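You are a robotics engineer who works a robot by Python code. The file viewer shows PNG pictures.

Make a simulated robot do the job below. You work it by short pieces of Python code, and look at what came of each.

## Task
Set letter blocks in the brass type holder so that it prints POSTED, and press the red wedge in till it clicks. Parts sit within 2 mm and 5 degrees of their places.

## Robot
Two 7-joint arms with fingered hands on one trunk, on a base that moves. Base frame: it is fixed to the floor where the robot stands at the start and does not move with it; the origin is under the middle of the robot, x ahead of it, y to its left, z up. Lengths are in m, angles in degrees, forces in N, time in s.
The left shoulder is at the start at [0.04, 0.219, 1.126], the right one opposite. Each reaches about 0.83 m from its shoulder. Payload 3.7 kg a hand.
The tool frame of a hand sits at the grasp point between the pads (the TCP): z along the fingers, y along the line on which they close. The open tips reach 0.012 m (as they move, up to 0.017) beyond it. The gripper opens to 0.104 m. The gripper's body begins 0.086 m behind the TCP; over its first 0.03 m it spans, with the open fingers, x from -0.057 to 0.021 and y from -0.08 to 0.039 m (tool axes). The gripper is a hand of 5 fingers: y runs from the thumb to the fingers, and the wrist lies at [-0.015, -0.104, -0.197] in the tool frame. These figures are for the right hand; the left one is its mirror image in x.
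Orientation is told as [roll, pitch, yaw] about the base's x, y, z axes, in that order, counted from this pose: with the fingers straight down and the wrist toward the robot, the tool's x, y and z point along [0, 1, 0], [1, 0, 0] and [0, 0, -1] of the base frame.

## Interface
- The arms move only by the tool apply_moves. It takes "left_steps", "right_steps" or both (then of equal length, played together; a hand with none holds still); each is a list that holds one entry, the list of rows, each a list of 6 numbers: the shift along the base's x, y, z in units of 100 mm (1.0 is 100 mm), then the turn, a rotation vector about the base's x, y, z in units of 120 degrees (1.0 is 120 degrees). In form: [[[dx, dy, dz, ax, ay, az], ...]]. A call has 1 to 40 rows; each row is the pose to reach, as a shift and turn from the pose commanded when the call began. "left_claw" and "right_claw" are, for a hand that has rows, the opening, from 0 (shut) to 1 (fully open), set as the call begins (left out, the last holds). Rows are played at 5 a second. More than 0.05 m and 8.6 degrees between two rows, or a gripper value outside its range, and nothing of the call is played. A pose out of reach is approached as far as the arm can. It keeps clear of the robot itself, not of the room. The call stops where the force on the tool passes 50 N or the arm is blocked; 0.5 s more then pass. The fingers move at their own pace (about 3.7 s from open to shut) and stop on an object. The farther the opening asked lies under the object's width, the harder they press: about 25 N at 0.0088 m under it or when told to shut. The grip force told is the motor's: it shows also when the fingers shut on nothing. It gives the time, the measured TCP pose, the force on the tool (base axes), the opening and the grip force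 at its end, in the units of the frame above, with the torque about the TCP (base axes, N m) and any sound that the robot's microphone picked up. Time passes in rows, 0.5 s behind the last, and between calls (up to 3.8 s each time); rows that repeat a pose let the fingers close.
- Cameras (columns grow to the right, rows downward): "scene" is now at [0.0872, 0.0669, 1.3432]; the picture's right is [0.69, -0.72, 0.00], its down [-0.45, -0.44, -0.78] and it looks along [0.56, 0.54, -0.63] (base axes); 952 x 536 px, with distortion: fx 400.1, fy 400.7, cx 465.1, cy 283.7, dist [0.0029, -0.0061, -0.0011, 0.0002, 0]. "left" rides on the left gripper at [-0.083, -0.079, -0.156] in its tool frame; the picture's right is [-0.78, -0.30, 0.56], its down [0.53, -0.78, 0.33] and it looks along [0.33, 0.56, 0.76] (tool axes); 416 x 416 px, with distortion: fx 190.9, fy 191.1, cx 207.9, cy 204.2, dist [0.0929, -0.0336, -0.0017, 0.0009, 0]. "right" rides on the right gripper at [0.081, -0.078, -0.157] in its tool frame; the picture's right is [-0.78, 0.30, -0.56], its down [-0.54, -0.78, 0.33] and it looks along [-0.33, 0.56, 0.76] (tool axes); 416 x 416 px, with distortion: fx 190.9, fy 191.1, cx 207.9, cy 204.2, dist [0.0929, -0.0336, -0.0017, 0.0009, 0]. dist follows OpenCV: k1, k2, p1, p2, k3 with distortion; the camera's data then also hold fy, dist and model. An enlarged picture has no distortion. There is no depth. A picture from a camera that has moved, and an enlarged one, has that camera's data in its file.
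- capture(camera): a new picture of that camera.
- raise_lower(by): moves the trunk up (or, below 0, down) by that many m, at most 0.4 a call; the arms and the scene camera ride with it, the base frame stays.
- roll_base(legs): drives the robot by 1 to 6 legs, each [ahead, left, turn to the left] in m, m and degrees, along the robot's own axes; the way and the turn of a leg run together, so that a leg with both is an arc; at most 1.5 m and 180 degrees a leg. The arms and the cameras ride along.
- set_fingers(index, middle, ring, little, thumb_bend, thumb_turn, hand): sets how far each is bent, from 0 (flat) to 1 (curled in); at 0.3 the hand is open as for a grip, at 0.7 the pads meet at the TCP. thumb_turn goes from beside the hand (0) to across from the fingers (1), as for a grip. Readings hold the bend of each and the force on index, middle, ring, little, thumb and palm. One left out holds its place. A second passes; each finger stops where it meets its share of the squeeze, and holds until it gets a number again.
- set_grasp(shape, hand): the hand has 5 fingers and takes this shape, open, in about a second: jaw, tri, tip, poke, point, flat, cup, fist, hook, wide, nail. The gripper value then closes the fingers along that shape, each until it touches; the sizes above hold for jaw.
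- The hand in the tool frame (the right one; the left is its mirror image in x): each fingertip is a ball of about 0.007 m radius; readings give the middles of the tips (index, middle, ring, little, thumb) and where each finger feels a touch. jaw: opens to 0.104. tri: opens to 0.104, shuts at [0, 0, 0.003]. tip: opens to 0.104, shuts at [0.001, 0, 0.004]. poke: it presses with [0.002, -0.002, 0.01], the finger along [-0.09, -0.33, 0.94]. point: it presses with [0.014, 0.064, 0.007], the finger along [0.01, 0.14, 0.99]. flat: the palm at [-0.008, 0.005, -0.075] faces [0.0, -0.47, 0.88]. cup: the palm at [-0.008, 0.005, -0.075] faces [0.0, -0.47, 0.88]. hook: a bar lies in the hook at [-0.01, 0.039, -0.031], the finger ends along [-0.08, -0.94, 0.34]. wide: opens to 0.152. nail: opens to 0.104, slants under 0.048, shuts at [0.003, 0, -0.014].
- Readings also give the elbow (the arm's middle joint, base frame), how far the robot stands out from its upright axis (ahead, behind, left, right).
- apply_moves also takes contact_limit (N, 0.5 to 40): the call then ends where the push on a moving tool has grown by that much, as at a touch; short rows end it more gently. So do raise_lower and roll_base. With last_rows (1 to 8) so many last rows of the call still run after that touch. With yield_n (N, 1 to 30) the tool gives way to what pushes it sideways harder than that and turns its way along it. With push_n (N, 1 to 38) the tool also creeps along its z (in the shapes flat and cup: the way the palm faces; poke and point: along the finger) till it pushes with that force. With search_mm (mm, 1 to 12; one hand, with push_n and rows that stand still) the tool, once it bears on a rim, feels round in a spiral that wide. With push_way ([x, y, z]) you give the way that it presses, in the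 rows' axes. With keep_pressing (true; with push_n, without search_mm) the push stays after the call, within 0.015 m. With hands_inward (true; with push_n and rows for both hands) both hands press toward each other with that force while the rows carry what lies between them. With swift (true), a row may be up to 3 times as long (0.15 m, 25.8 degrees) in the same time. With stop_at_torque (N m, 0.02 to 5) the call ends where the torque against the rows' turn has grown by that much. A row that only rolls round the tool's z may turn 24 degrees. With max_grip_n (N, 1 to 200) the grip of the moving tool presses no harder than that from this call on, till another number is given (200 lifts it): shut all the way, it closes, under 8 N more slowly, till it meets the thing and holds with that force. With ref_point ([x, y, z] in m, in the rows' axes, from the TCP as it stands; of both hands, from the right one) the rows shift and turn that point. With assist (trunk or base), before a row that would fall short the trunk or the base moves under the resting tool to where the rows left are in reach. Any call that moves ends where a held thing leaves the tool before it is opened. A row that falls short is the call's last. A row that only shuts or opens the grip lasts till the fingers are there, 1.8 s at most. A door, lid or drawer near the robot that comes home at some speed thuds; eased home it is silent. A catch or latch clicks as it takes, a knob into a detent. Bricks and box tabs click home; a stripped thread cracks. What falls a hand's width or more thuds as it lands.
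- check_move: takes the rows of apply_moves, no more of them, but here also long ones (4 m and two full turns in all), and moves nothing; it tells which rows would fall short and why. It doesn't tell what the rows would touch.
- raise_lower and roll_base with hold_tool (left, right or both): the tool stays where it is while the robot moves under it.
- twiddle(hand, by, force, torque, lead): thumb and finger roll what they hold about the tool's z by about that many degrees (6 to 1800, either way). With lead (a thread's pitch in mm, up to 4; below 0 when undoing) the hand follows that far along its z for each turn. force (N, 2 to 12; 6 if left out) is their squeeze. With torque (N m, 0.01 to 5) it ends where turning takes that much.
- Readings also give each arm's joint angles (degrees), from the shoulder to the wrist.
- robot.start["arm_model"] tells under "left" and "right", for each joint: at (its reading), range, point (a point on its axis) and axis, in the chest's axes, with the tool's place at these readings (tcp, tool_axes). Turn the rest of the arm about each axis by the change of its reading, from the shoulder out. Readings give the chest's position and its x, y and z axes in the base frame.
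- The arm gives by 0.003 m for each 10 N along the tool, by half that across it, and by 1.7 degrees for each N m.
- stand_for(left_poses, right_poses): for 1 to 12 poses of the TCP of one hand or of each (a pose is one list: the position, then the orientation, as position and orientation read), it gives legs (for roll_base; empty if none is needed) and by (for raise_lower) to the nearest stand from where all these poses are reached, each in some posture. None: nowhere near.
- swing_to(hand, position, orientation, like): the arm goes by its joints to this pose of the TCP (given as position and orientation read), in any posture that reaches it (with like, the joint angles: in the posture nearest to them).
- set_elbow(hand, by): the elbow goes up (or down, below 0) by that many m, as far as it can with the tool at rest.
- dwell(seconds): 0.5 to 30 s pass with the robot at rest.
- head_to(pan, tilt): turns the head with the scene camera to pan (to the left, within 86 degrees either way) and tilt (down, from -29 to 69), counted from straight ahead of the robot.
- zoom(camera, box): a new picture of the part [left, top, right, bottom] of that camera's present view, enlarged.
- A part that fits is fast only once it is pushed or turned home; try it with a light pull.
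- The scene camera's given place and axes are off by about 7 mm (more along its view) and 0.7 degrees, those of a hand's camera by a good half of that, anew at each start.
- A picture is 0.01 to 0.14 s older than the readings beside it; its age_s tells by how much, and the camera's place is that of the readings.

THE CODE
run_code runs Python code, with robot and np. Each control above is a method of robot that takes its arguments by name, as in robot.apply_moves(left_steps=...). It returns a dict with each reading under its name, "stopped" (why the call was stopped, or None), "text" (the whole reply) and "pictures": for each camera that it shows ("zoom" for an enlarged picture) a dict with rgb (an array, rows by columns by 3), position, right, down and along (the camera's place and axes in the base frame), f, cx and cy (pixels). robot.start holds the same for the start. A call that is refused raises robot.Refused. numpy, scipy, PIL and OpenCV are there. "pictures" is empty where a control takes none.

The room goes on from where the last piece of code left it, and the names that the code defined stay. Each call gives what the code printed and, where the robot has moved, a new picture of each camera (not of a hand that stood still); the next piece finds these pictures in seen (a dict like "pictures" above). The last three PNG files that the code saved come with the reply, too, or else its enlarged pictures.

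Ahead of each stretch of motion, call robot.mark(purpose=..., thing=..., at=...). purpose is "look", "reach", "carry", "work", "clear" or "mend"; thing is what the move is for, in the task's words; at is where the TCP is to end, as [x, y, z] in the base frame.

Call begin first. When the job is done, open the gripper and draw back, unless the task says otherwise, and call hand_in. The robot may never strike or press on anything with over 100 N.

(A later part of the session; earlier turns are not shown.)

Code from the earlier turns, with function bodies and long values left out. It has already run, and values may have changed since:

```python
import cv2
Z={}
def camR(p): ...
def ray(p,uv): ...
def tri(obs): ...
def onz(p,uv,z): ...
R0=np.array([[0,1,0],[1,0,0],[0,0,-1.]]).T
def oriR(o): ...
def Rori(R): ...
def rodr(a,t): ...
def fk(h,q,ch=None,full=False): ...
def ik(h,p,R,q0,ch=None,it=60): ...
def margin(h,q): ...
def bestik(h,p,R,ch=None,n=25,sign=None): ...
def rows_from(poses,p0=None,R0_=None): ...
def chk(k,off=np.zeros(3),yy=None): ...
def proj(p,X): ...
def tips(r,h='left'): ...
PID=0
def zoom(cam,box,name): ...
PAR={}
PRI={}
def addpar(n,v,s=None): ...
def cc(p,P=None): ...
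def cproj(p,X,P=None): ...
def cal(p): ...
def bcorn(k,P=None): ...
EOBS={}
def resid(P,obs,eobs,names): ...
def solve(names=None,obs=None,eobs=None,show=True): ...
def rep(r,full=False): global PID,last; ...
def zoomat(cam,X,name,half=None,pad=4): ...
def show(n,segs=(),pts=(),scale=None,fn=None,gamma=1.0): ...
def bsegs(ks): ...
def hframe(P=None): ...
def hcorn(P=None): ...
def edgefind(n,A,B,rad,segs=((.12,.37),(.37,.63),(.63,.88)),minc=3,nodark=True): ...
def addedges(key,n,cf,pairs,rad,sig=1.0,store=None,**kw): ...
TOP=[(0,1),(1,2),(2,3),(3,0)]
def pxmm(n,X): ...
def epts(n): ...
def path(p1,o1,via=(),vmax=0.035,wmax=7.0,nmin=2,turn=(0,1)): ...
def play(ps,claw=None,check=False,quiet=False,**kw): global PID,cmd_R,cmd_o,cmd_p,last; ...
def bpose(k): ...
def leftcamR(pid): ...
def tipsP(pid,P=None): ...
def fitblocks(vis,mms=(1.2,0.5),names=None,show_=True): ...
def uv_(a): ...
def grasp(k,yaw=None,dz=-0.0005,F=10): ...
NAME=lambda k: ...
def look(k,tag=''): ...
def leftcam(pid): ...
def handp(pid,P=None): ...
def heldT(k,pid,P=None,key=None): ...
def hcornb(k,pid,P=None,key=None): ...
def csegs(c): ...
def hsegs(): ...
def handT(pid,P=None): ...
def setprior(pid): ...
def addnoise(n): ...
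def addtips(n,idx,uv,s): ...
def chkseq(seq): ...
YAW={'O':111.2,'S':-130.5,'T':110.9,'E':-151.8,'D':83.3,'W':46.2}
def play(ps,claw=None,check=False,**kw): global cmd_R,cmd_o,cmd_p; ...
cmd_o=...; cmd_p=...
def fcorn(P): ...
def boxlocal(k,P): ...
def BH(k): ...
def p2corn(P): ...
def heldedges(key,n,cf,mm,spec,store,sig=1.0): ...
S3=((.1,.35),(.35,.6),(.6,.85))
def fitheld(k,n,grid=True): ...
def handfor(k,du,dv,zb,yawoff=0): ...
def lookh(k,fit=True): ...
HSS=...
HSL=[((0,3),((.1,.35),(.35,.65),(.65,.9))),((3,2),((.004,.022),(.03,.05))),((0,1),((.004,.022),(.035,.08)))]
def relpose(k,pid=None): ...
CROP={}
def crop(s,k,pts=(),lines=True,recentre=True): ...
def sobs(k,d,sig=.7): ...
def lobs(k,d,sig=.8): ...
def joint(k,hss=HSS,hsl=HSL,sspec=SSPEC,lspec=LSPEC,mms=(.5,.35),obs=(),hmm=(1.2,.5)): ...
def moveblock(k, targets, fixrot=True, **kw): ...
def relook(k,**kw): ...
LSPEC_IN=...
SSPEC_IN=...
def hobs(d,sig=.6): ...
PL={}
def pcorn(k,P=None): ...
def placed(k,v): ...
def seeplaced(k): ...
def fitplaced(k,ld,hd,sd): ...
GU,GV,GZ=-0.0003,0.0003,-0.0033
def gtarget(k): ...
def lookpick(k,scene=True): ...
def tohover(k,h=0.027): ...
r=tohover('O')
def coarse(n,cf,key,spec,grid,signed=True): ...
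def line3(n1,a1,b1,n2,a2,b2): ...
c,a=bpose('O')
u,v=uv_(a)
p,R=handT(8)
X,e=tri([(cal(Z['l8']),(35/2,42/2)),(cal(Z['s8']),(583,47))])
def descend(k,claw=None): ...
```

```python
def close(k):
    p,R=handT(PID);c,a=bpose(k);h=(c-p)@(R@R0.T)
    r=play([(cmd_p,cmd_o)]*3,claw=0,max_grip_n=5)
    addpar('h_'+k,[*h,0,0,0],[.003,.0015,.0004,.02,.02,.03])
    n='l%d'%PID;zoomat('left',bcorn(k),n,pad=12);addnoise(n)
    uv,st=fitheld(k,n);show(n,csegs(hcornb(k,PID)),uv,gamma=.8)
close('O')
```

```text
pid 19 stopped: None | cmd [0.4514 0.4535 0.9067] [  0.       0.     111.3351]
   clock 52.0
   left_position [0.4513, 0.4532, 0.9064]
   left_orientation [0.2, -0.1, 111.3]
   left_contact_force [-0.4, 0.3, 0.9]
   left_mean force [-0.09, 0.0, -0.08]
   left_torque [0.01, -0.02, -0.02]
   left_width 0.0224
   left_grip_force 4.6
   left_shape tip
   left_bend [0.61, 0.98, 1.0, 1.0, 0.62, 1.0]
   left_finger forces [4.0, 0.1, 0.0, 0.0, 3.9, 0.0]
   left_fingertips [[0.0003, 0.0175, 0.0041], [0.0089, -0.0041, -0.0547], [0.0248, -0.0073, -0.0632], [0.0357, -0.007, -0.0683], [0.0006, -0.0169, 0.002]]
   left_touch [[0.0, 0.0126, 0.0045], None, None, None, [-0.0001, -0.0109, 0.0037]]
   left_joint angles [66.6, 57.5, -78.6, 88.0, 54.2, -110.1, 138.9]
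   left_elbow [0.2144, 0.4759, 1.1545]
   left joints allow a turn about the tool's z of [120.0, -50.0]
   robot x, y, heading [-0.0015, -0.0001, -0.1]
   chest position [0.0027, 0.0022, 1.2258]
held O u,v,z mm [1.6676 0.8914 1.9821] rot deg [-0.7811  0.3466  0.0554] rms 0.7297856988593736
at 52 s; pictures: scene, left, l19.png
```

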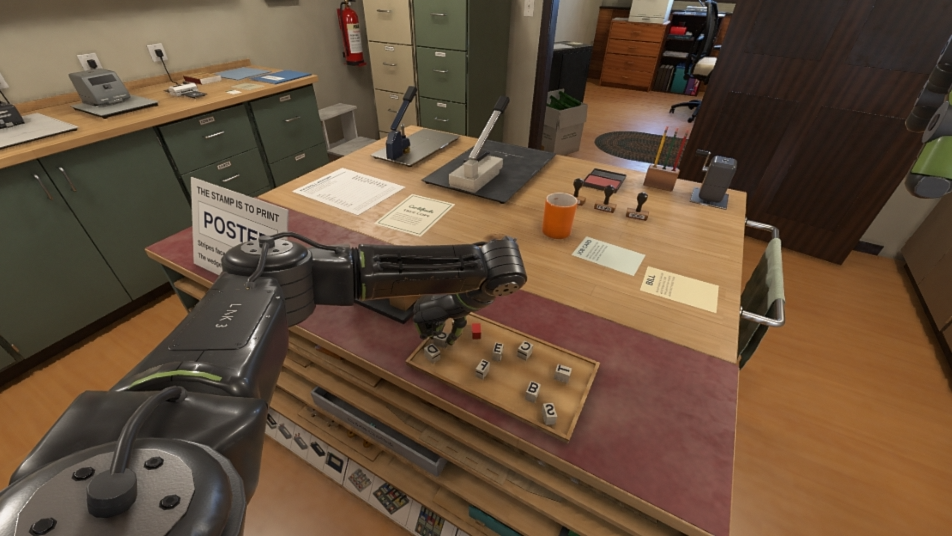

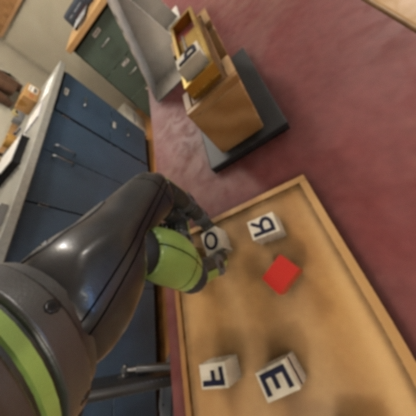

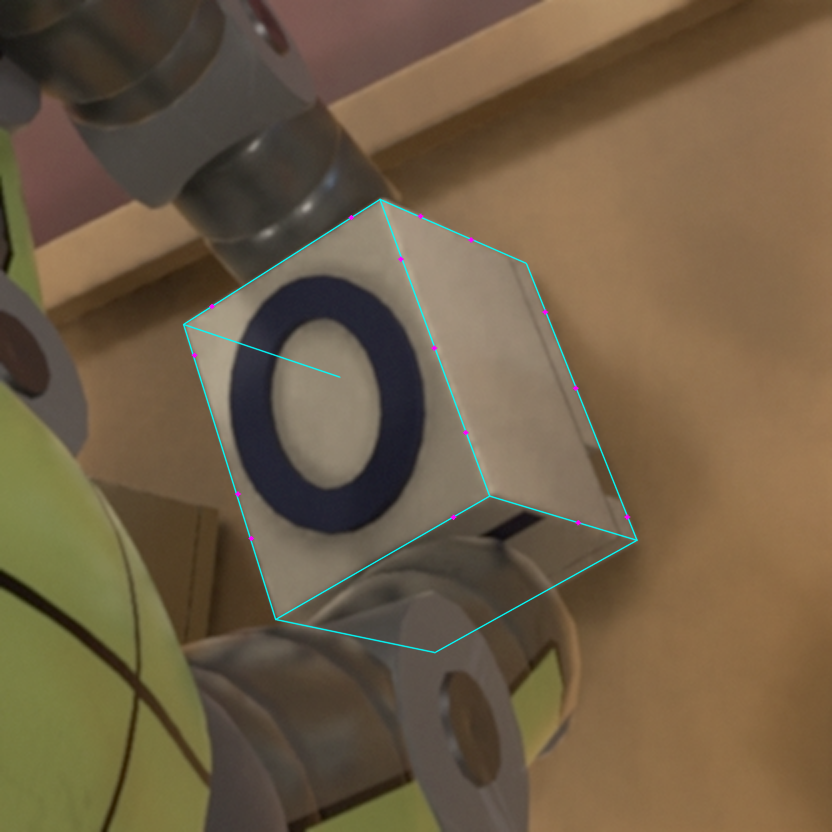

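```python
PRI['h_O'][1][2]=0.0001; uv,st=fitheld('O','l19',grid=False)
def close(k):
    p,R=handT(PID);c,a=bpose(k);h=(c-p)@(R@R0.T)
    r=play([(cmd_p,cmd_o)]*3,claw=0,max_grip_n=5)
    addpar('h_'+k,[*h,0,0,0],[.003,.0015,.0001,.02,.02,.03])
    n='l%d'%PID;zoomat('left',bcorn(k),n,pad=12);addnoise(n)
    uv,st=fitheld(k,n);show(n,csegs(hcornb(k,PID)),uv,gamma=.8)
def carry(k,v,z=4):
    PRI['h_'+k]=(PAR['h_'+k].copy(),np.array([.0005]*3+[.015]*3))
    t,o=handfor(k,-0.0004,v/1000,z/1000)
    robot.mark(purpose='carry',thing=NAME(k),at=[float(x) for x in t-[0,0,0.011]])
    t1=t+[0,0,0.016];mid=0.7*cmd_p+0.3*t;mid[2]=t[2]+0.055
    ps=path(t1,o,via=[cmd_p+[0,0,0.07],mid,t+[0,0,0.06]],turn=(.1,.88),vmax=0.027,wmax=7.5)
    ps=ps[:-1]+[(t+[0,0,d],o) for d in (0.014,0.008,0.003,0,0)]
    hc,hu,hv=hframe();cl=min(p[2]-0.018-hc[2] for p,_ in ps if -0.10<(p-hc)@hv<v/1000-0.003);print('least height over the rim on the way in',cl)
    assert cl>0.02
    return play(ps,check=True)
def snap(k):
    C=hcornb(k,PID); X=np.vstack([C,C-[0,0,0.004]]);s='s%d'%PID;l='l%d'%PID
    zoomat('scene',np.vstack([X,hcorn()]),s,pad=3);zoomat('left',np.vstack([X,hcorn()[[0,3]]]),l,pad=6);addnoise(s);addnoise(l)
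    crop(s,k,lines=False);show(l,gamma=.7)
r=carry('O',-28.3)
if r: snap('O')
```

```text
held O u,v,z mm [1.1516 0.3685 3.0752] rot deg [-0.5966  0.7688  0.3852] rms 1.359873769772537
least height over the rim on the way in 0.039340132844583486
27 rows: every row is in reach
pid 20 stopped: None | cmd [0.4711 0.6174 1.0002] [ 0.5993 -0.7667 13.5561]
   clock 57.5
   left_position [0.4713, 0.618, 1.0006]
   left_orientation [0.4, -0.8, 13.8]
   left_contact_force [-0.4, -0.2, -0.4]
   left_torque [-0.03, 0.03, 0.01]
   left_width 0.0217
   left_grip_force 4.7
   left_shape tip
   left_bend [0.61, 1.0, 1.0, 1.0, 0.62, 1.0]
   left_finger forces [4.2, 0.1, 0.0, 0.1, 4.3, 0.1]
   left_fingertips [[0.0003, 0.0175, 0.0041], [0.0091, -0.003, -0.0565], [0.0253, -0.0051, -0.0644], [0.0366, -0.0063, -0.0697], [0.0006, -0.0161, 0.0029]]
   left_touch [[0.0001, 0.0125, 0.0039], None, None, None, [0.0003, -0.0109, 0.0028]]
   left_joint angles [71.7, 86.8, -75.5, 77.8, 85.4, -48.3, 6.3]
   left_elbow [0.0754, 0.5356, 1.218]
   left joints allow a turn about the tool's z of [60.0, -130.0]
   robot x, y, heading [-0.0015, -0.0001, -0.1]
   chest position [0.0019, 0.0036, 1.2257]
at 58 s; pictures: scene, left, s20.png, l20.png
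```

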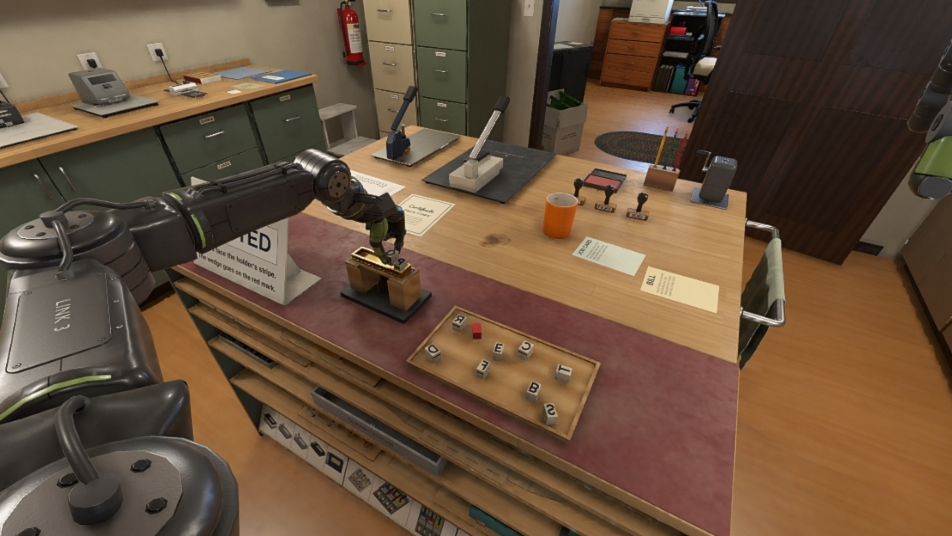

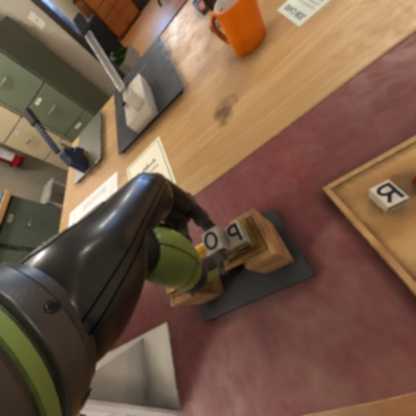

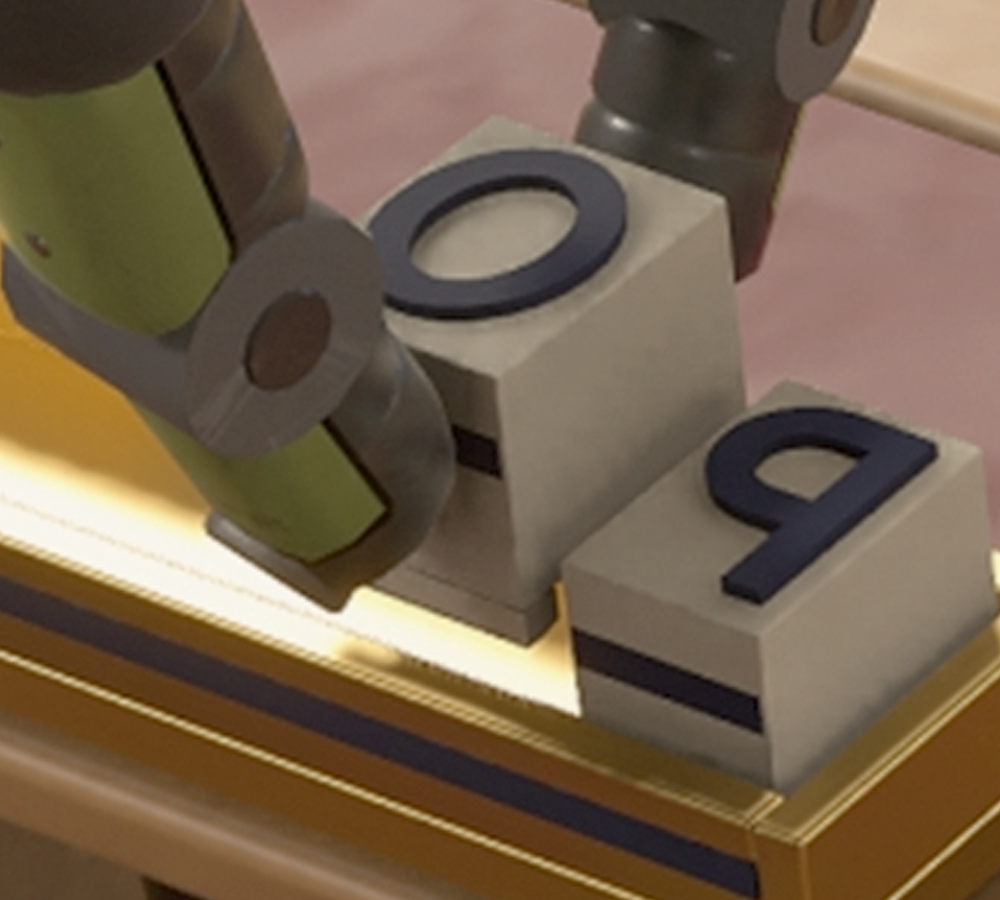

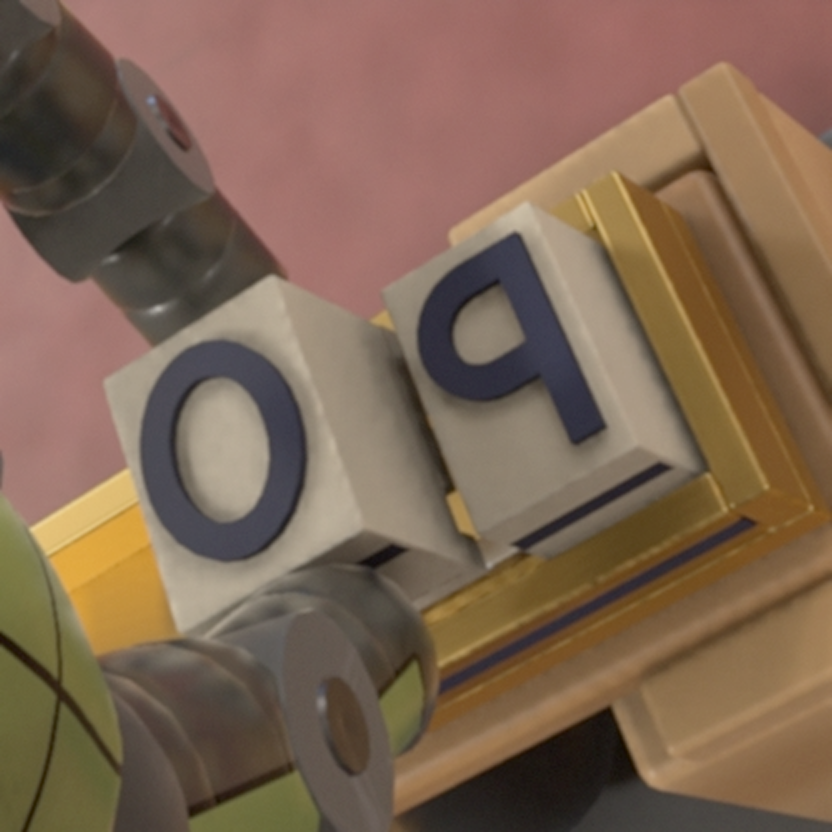

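```python
def pobs(k,ld=None,sd=None):
    pid=PID;out=[]
    if ld: li=list(ld);out.append(('l%d'%pid,lambda P:pcorn(k,P)[li],(np.array(list(ld.values()),float)+.5)/2-.5,.7))
    if sd: si=list(sd);out.append(('s%d'%pid,lambda P:pcorn(k,P)[si],(np.array(list(sd.values()),float)+CROP['s%d'%pid]+.5)/3-.5,.7))
    return out
def joint(k,obs,others='',hss=HSS,hsl=HSL,sspec=SSPEC_IN,lspec=LSPEC_IN,mms=(.35,)):
    pid=PID;s='s%d'%pid;l='l%d'%pid;st={};cf=lambda P:hcornb(k,pid,P);names=['h_'+k,'n_left_%d'%pid,'n_scene_%d'%pid]+['p_'+j for j in others]
    b2=heldedges('H',s,hcorn,.6,hss,st,.8);solve(names,list(obs),list(st.values()),show=False)
    print('corners only',relpose(k)[0]*1000,relpose(k)[1])
    for mm in mms:
        a2=heldedges('H',l,hcorn,mm,hsl,st,.8);a=heldedges(k,l,cf,mm,lspec,st,.8);b=heldedges(k,s,cf,mm,sspec,st,.8);solve(names,list(obs),list(st.values()),show=False)
    h=PAR['h_'+k];bp,br=relpose(k)
    print('held',h[:3]*1000,np.degrees(h[3:]),'rms',np.sqrt(np.mean(resid(PAR,list(obs),list(st.values()),[])**2)))
    print('bottom centre in holder mm',bp*1000,'rot',br,'hand',handp(pid),Rori(handT(pid)[1]),'n',PAR['n_left_%d'%pid][:3]*1000,PAR['n_scene_%d'%pid][:3]*1000)
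    for j in others: q=PAR['p_'+j];print('placed',j,q[:3]*1000,np.degrees(q[3:]))
    crop(s,k,b+b2);show(l,csegs(cf(PAR))+hsegs(),a+a2,gamma=.7);return st
addpar('p_P',PAR['p_P'],[.0003,.001,.0003,.01,.01,.02])
ob=[sobs('O',{2:(496,115),3:(724,195),0:(499,376),4:(528,648)}),lobs('O',{3:(274,274),2:(104,381),0:(364,527),1:(178,636),4:(488,570)}),hobs({3:(616,170),0:(771,491)})]+pobs('P',{3:(528,200),2:(382,291),0:(638,444),1:(481,537)},{2:(789,379),3:(978,445),0:(759,635),1:(565,562)})
st=joint('O',ob,'P')
```

```text
corners only [ -0.1715 -29.1823   3.9094] [0.0597 0.7837 0.0242]
held [1.2086 0.1113 2.8226] [-0.0952  1.5434  0.1957] rms 0.9028083302241865
bottom centre in holder mm [ -0.2695 -29.1186   3.9091] rot [0.3257 0.7639 0.0819] hand [0.4716 0.6168 1.0004] [ 0.4215 -0.7785 13.8237] n [-1.1244 -0.5313 -0.4606] [-0.0153  0.0447  0.0023]
placed P [ -0.0138 -50.3902  -9.2683] [-0.9973  0.1159  0.089 ]
at 58 s; pictures: s20.png, l20.png
```

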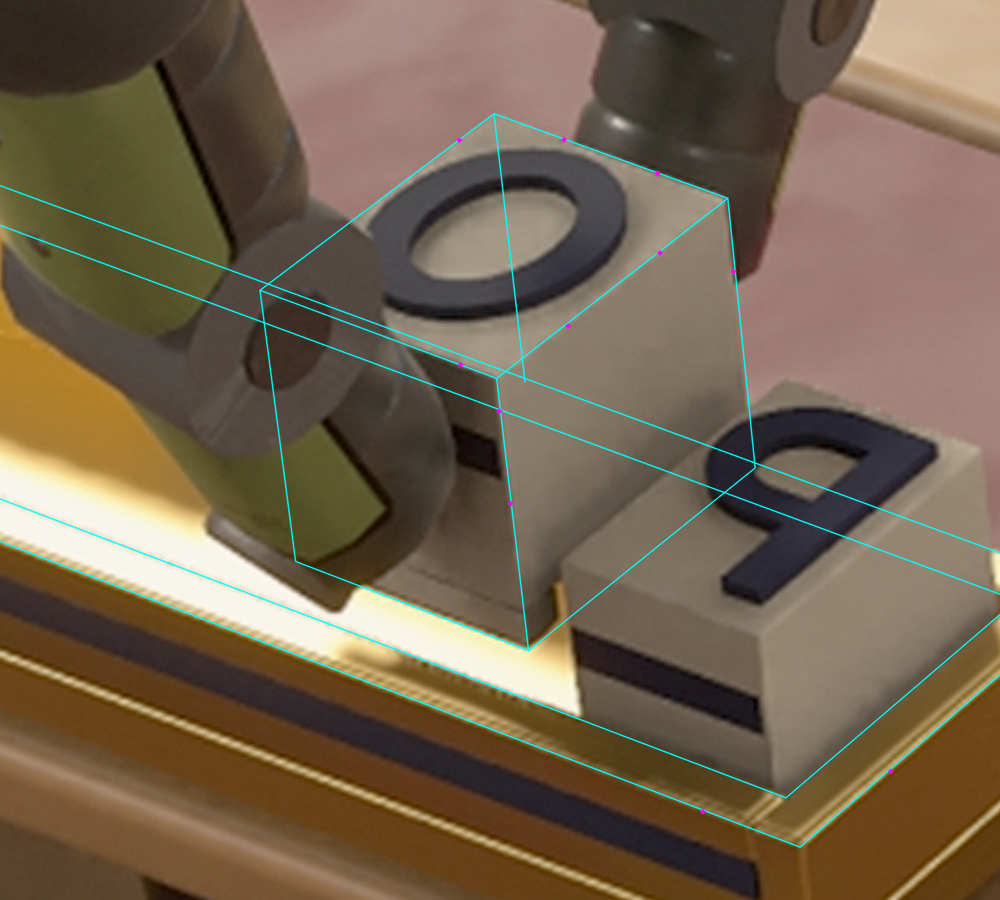

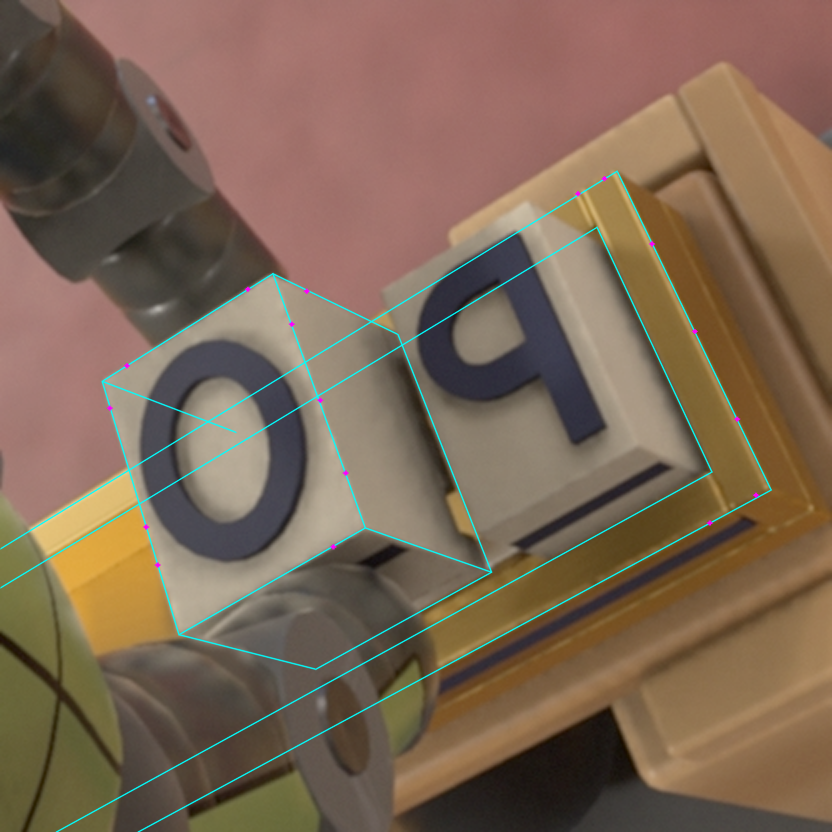

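```python
def insert(k,vend,zend=-6.6,u=0.0,fixrot=False,lim=2.5):
    b,_=relpose(k);b=b*1000;v0=b[1];zs=[z for z in (2.6,1.4,0.5,-0.4,-1.4,-2.8,-4.3,-5.6) if z<b[2]-0.5 and z>zend+0.5]
    vin=max(v0-0.8,min(v0,vend+2.5))
    T=[(u,v0+(vin-v0)*max(0,-z)/6,z) for z in zs];n=max(2,int(np.ceil((vin-vend)/0.9)))
    T+=[(u,vin+(vend-vin)*(i+1)/n,zend) for i in range(n)]
    return moveblock(k,T,fixrot=fixrot,contact_limit=lim)
r=insert('O',-33.9)
snap('O')
```

```text
pid 21 stopped: None | cmd [0.4725 0.6128 0.9897] [ 0.5993 -0.7667 13.5561]
   clock 60.5
   left_position [0.4726, 0.6133, 0.989]
   left_orientation [0.3, -0.7, 13.4]
   left_contact_force [0.1, 0.1, -0.3]
   left_torque [0.02, -0.01, -0.02]
   left_width 0.0222
   left_grip_force 5.0
   left_shape tip
   left_bend [0.62, 1.0, 1.0, 1.0, 0.62, 1.0]
   left_finger forces [4.1, 0.1, 0.0, 0.1, 3.9, 0.0]
   left_fingertips [[0.0003, 0.0175, 0.0041], [0.0091, -0.003, -0.0565], [0.0253, -0.0051, -0.0644], [0.0366, -0.0063, -0.0697], [0.0, -0.0172, 0.0028]]
   left_touch [[-0.0002, 0.0135, 0.0042], None, None, None, [-0.0001, -0.0104, 0.0027]]
   left_joint angles [70.5, 86.5, -76.1, 78.0, 85.5, -46.7, 6.5]
   left_elbow [0.0785, 0.5368, 1.2153]
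   left joints allow a turn about the tool's z of [60.0, -130.0]
   robot x, y, heading [-0.0015, -0.0001, -0.1]
   chest position [0.0019, 0.0036, 1.2257]
at 61 s; pictures: scene, left, s21.png, l21.png
```

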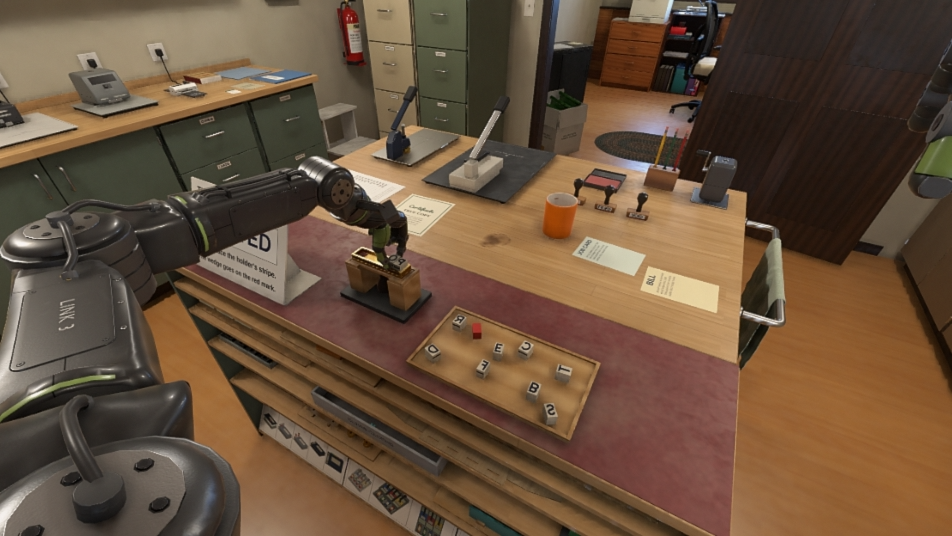

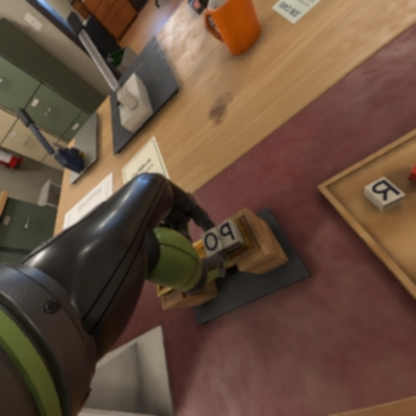

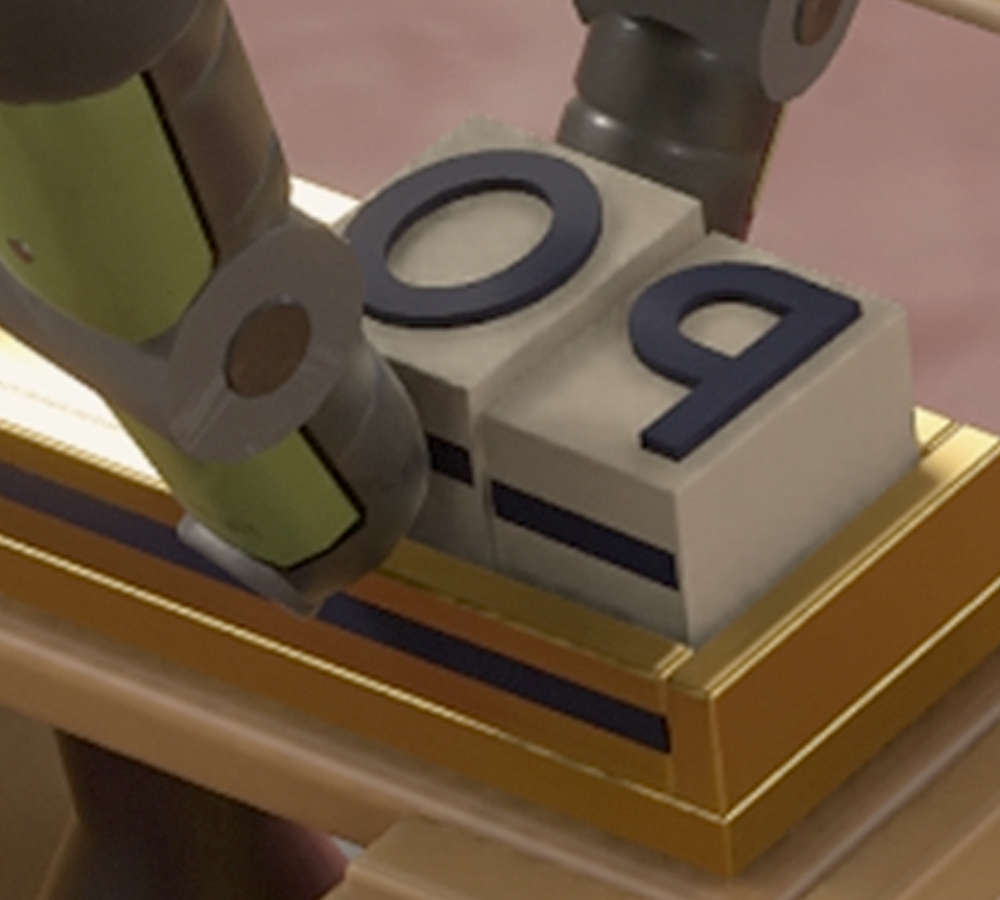

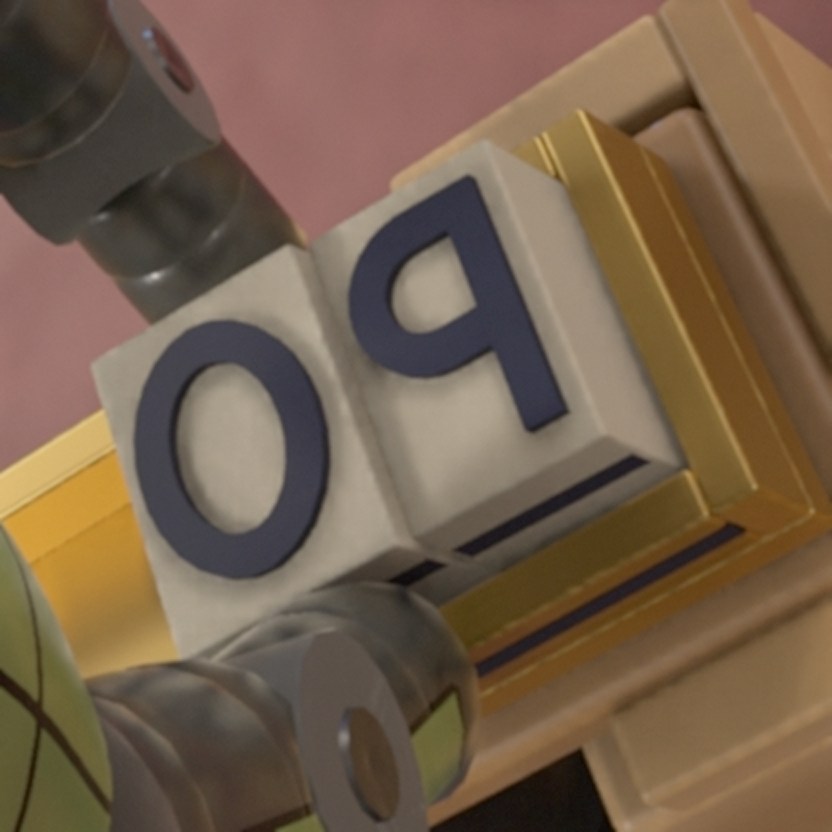

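```python
def release(k,v):
    robot.mark(purpose='clear',thing=NAME(k),at=[float(x) for x in cmd_p+[0,0,0.03]])
    r=play([(cmd_p,cmd_o)]*1,claw=0.38);placed(k,v);seeplaced(k)
release('O',-33.3)
```

```text
pid 22 stopped: None | cmd [0.4725 0.6128 0.9897] [ 0.5993 -0.7667 13.5561]
   clock 62.0
   left_position [0.4728, 0.6131, 0.9891]
   left_orientation [0.3, -0.7, 13.4]
   left_contact_force [-0.5, 0.8, -0.6]
   left_mean force [0.37, 0.08, 0.05]
   left_torque [0.01, 0.03, -0.02]
   left_width 0.0394
   left_grip_force 0.0
   left_shape tip
   left_bend [0.54, 0.93, 0.95, 0.96, 0.55, 1.0]
   left_finger forces [0.1, 0.1, 0.1, 0.0, 0.1, 0.0]
   left_fingertips [[0.0002, 0.0263, 0.0043], [0.0079, -0.0037, -0.0472], [0.0246, -0.0075, -0.0557], [0.0372, -0.0085, -0.0618], [0.0003, -0.0277, 0.0025]]
   left_joint angles [70.5, 86.5, -76.1, 77.9, 85.5, -46.7, 6.5]
   left_elbow [0.0785, 0.5368, 1.2153]
   left joints allow a turn about the tool's z of [60.0, -130.0]
   robot x, y, heading [-0.0015, -0.0001, -0.1]
   chest position [0.0018, 0.0035, 1.2257]
at 62 s; pictures: scene, left, s22.png, l22.png
```

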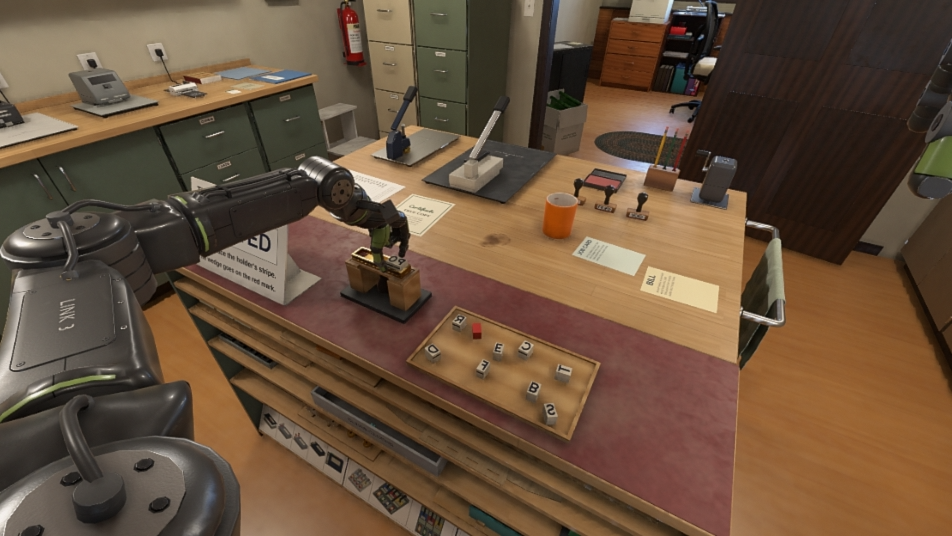

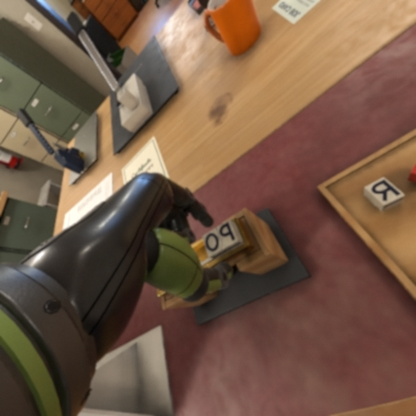

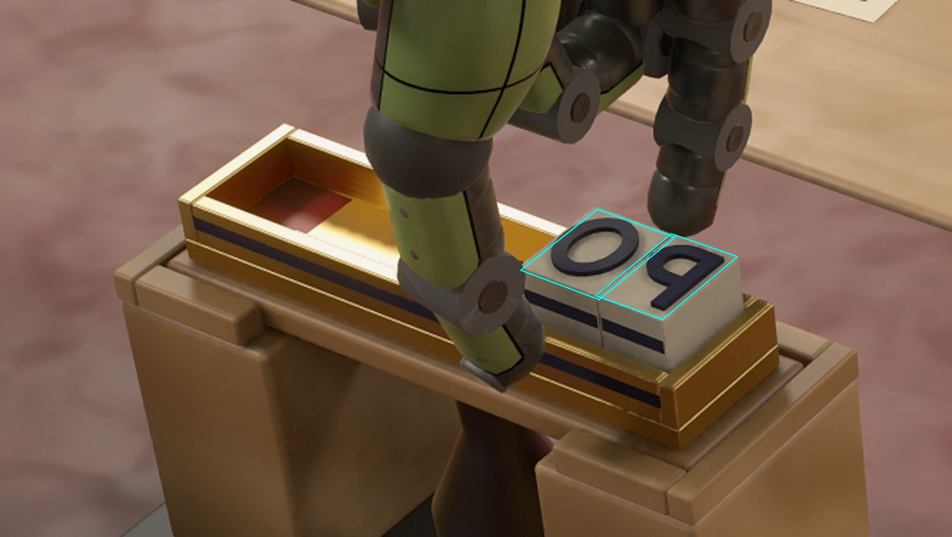

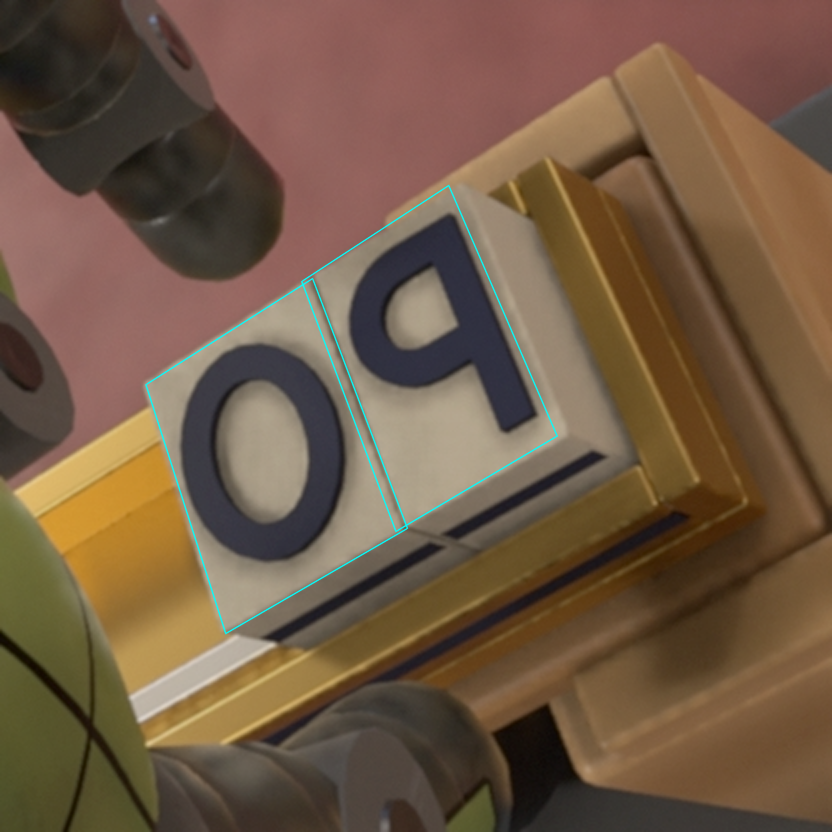

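```python
def placed(k,v): addpar('p_'+k,[0,v/1000,-0.0098,0,0,0],[.0004,.002,.001,.003,.003,.02]);PL[k]=1
placed('P',-50.9);placed('O',-33.3)
fitplaced('P',{3:(455,183),0:(565,436)},{3:(548,156),0:(701,486)},{3:(739,259),0:(665,322)})
fitplaced('O',{3:(308,280),2:(144,385),0:(405,528),1:(224,632)},{3:(548,156),0:(701,486)},{2:(597,208),3:(673,235),0:(599,297),1:(522,268)})
r=tohover('S')
if r: lookpick('S')
```

```text
placed P [  0.4612 -50.1426  -9.8681] [-0.0017  0.0069  0.1291]
placed O [  0.5581 -32.8054 -10.0795] [-0.0422  0.0523  0.2484]
31 rows: every row is in reach
pid 23 stopped: None | cmd [0.459  0.2221 0.9338] [   0.        0.     -130.4049]
   clock 68.6
   left_position [0.458, 0.2215, 0.9352]
   left_orientation [0.0, -0.3, -130.2]
   left_contact_force [-0.4, -0.5, -0.1]
   left_torque [-0.02, 0.0, 0.02]
   left_width 0.0394
   left_grip_force 0.0
   left_shape tip
   left_bend [0.54, 0.93, 0.95, 0.96, 0.55, 1.0]
   left_finger forces [0.1, 0.0, 0.1, 0.0, 0.0, 0.1]
   left_fingertips [[0.0002, 0.0263, 0.0043], [0.0079, -0.0037, -0.0472], [0.0251, -0.007, -0.0555], [0.0372, -0.0085, -0.0618], [0.0003, -0.0277, 0.0025]]
   left_joint angles [72.6, 43.3, -78.4, 74.6, 114.5, -92.8, -100.1]
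   left_elbow [0.2729, 0.421, 1.156]
   left joints allow a turn about the tool's z of [90.0, -240.0]
   robot x, y, heading [-0.0015, -0.0001, -0.1]
   chest position [0.0033, 0.0011, 1.2252]
hand [0.458  0.2216 0.9345] [  -0.0335   -0.2636 -130.207 ] n [ 1.3034  0.1139 -0.2911] | from grasp u,v,z 1.020310748073459 -0.3748777570059651 27.668923756791198 yaw -130.40493771789914
at 69 s; pictures: scene, left, l23.png, s23.png
```

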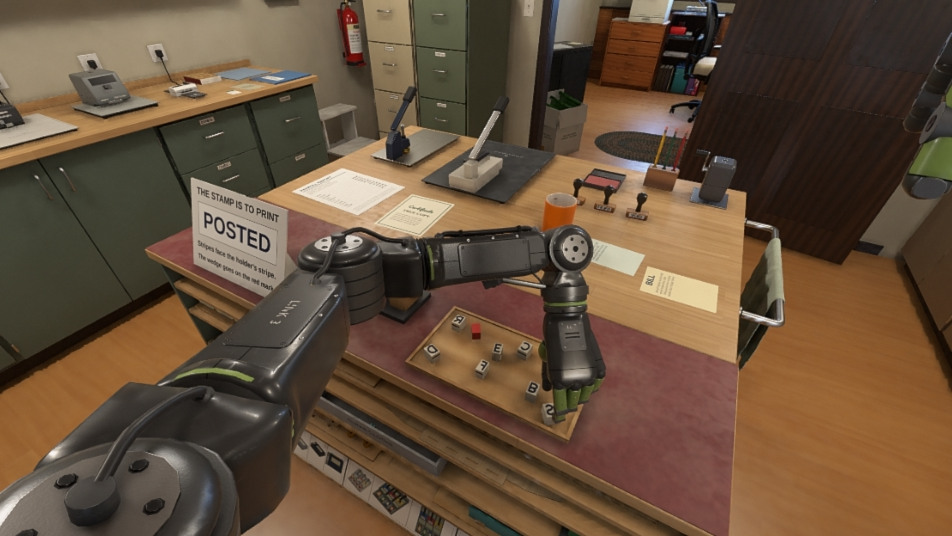

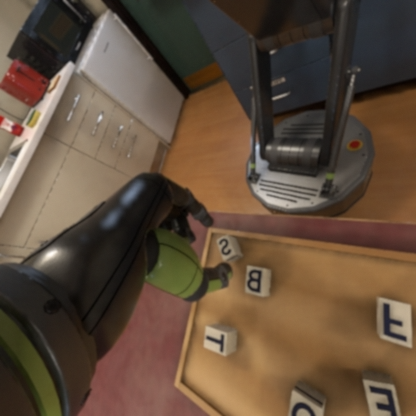

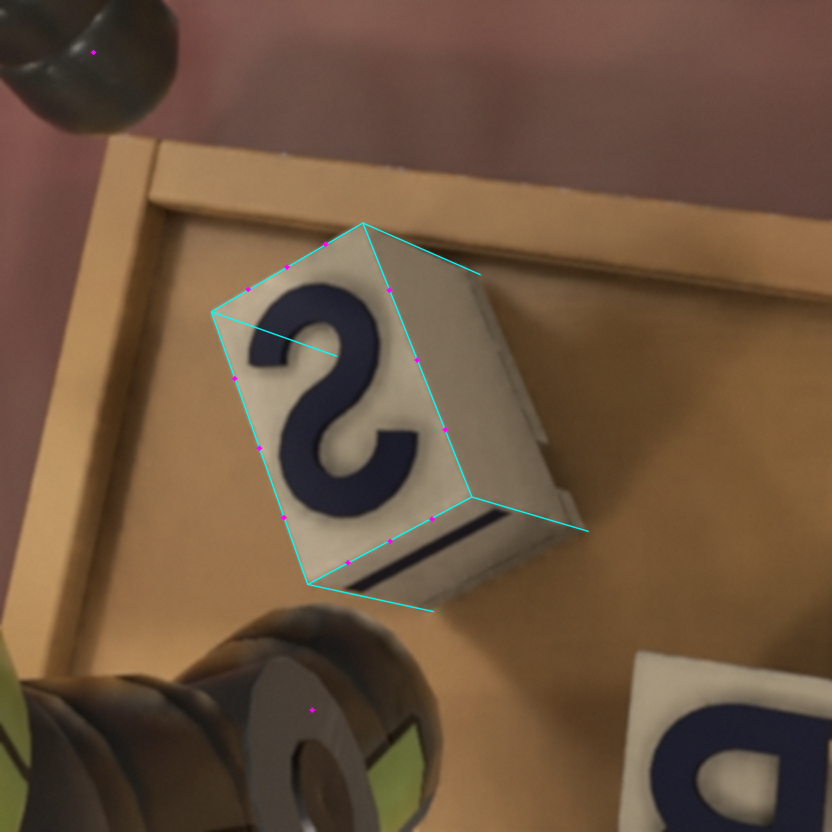

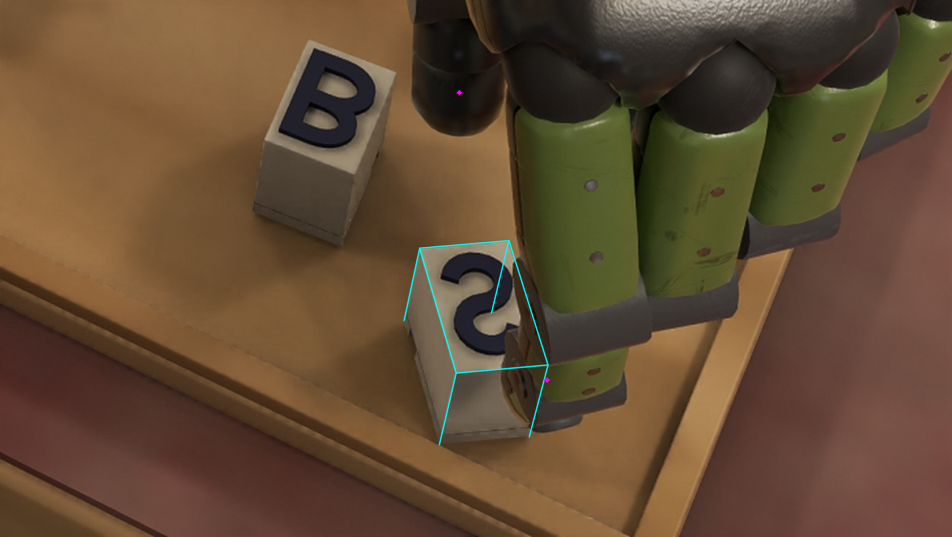

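```python
tg,a=gtarget('S');u,v=uv_(a)
Bc=np.array([onz(cal(Z['s23']),q,PAR['blk'][1]) for q in [(309,41),(396,72),(355,174),(265,140)]]);Bl=np.c_[(Bc-tg)@u,(Bc-tg)@v]*1000;print(Bl)
def griperr(k):
    tg,a=gtarget(k);u,v=uv_(a);d=(handp(PID)-tg)*1000;return np.array([d@u,d@v,d[2]])
def pick(k):
    descend(k);e=griperr(k)
    if abs(e[0])<2 and abs(e[1])<1.2 and -1.2<e[2]<0.8: close(k)
    else: print('NOT closed',e)
if Bl[:,1].max()<-12: pick('S')
```

```text
[[-55.6912 -16.9358]
 [-47.5946  -3.0835]
 [-27.2715 -15.4034]
 [-35.6646 -29.376 ]]
at 69 s; pictures: none, as the robot has not moved
```

```python
def pick(k,claw=None):
    descend(k,claw);e=griperr(k)
    if abs(e[0])<2 and abs(e[1])<1.2 and -1.2<e[2]<0.8: close(k)
    else: print('NOT closed',e)
pick('S',0.345)
```

```text
from grasp 1.020310748073459 -0.3748777570059651 27.668923756791198
7 rows: every row is in reach
pid 24 stopped: None | cmd [0.4599 0.2227 0.9061] [   0.        0.     -130.4049]
   clock 70.1
   left_position [0.4598, 0.2224, 0.9064]
   left_orientation [0.0, -0.3, -130.2]
   left_contact_force [0.1, 0.3, 0.0]
   left_torque [0.0, -0.02, -0.03]
   left_width 0.0363
   left_grip_force 0.1
   left_shape tip
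   left_bend [0.56, 0.93, 0.95, 0.96, 0.56, 1.0]
   left_finger forces [0.0, 0.1, 0.1, 0.0, 0.0, 0.0]
   left_fingertips [[-0.0015, 0.0252, 0.0045], [0.0083, -0.0031, -0.0469], [0.0252, -0.007, -0.055], [0.0357, -0.0081, -0.0618], [0.0003, -0.0263, 0.0031]]
   left_joint angles [69.8, 42.1, -78.6, 72.3, 113.0, -91.1, -102.7]
   left_elbow [0.2745, 0.4152, 1.1458]
   left joints allow a turn about the tool's z of [90.0, -240.0]
   robot x, y, heading [-0.0015, -0.0001, -0.1]
   chest position [0.0033, 0.0011, 1.2252]
hand [0.4588 0.2222 0.9062] [  -0.0758   -0.2765 -130.2306] n [ 1.1951 -0.0017 -0.4082] | from grasp u,v,z 0.039960699942403366 -0.16627957385430273 -0.5838649184523037 yaw -130.40493771789914
pid 25 stopped: None | cmd [0.4599 0.2227 0.9061] [   0.        0.     -130.4049]
   clock 71.9
   left_position [0.4598, 0.2224, 0.9067]
   left_orientation [0.0, -0.3, -130.2]
   left_contact_force [-0.3, 0.9, -0.4]
   left_mean force [0.07, -0.13, -0.08]
   left_torque [0.02, -0.01, -0.01]
   left_width 0.0196
   left_grip_force 5.3
   left_shape tip
   left_bend [0.62, 0.98, 1.0, 1.0, 0.62, 1.0]
   left_finger forces [4.5, 0.0, 0.1, 0.0, 4.5, 0.1]
   left_fingertips [[0.0005, 0.016, 0.0039], [0.0084, -0.0033, -0.0556], [0.0252, -0.0071, -0.0622], [0.0356, -0.0074, -0.0679], [0.0001, -0.0186, 0.0026]]
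   left_touch [[-0.0003, 0.0106, 0.0037], None, None, None, [-0.0004, -0.0132, 0.0022]]
   left_joint angles [69.8, 42.2, -78.6, 72.3, 112.9, -91.1, -102.6]
   left_elbow [0.2749, 0.4208, 1.141]
   left joints allow a turn about the tool's z of [90.0, -240.0]
   robot x, y, heading [-0.0015, -0.0001, -0.1]
   chest position [0.0033, 0.0011, 1.2252]
held S u,v,z mm [-1.313  -0.5083  3.8359] rot deg [ 0.9139  0.2997 -0.5237] rms 0.623920801278599
at 72 s; pictures: scene, left, l24.png, l25.png
```

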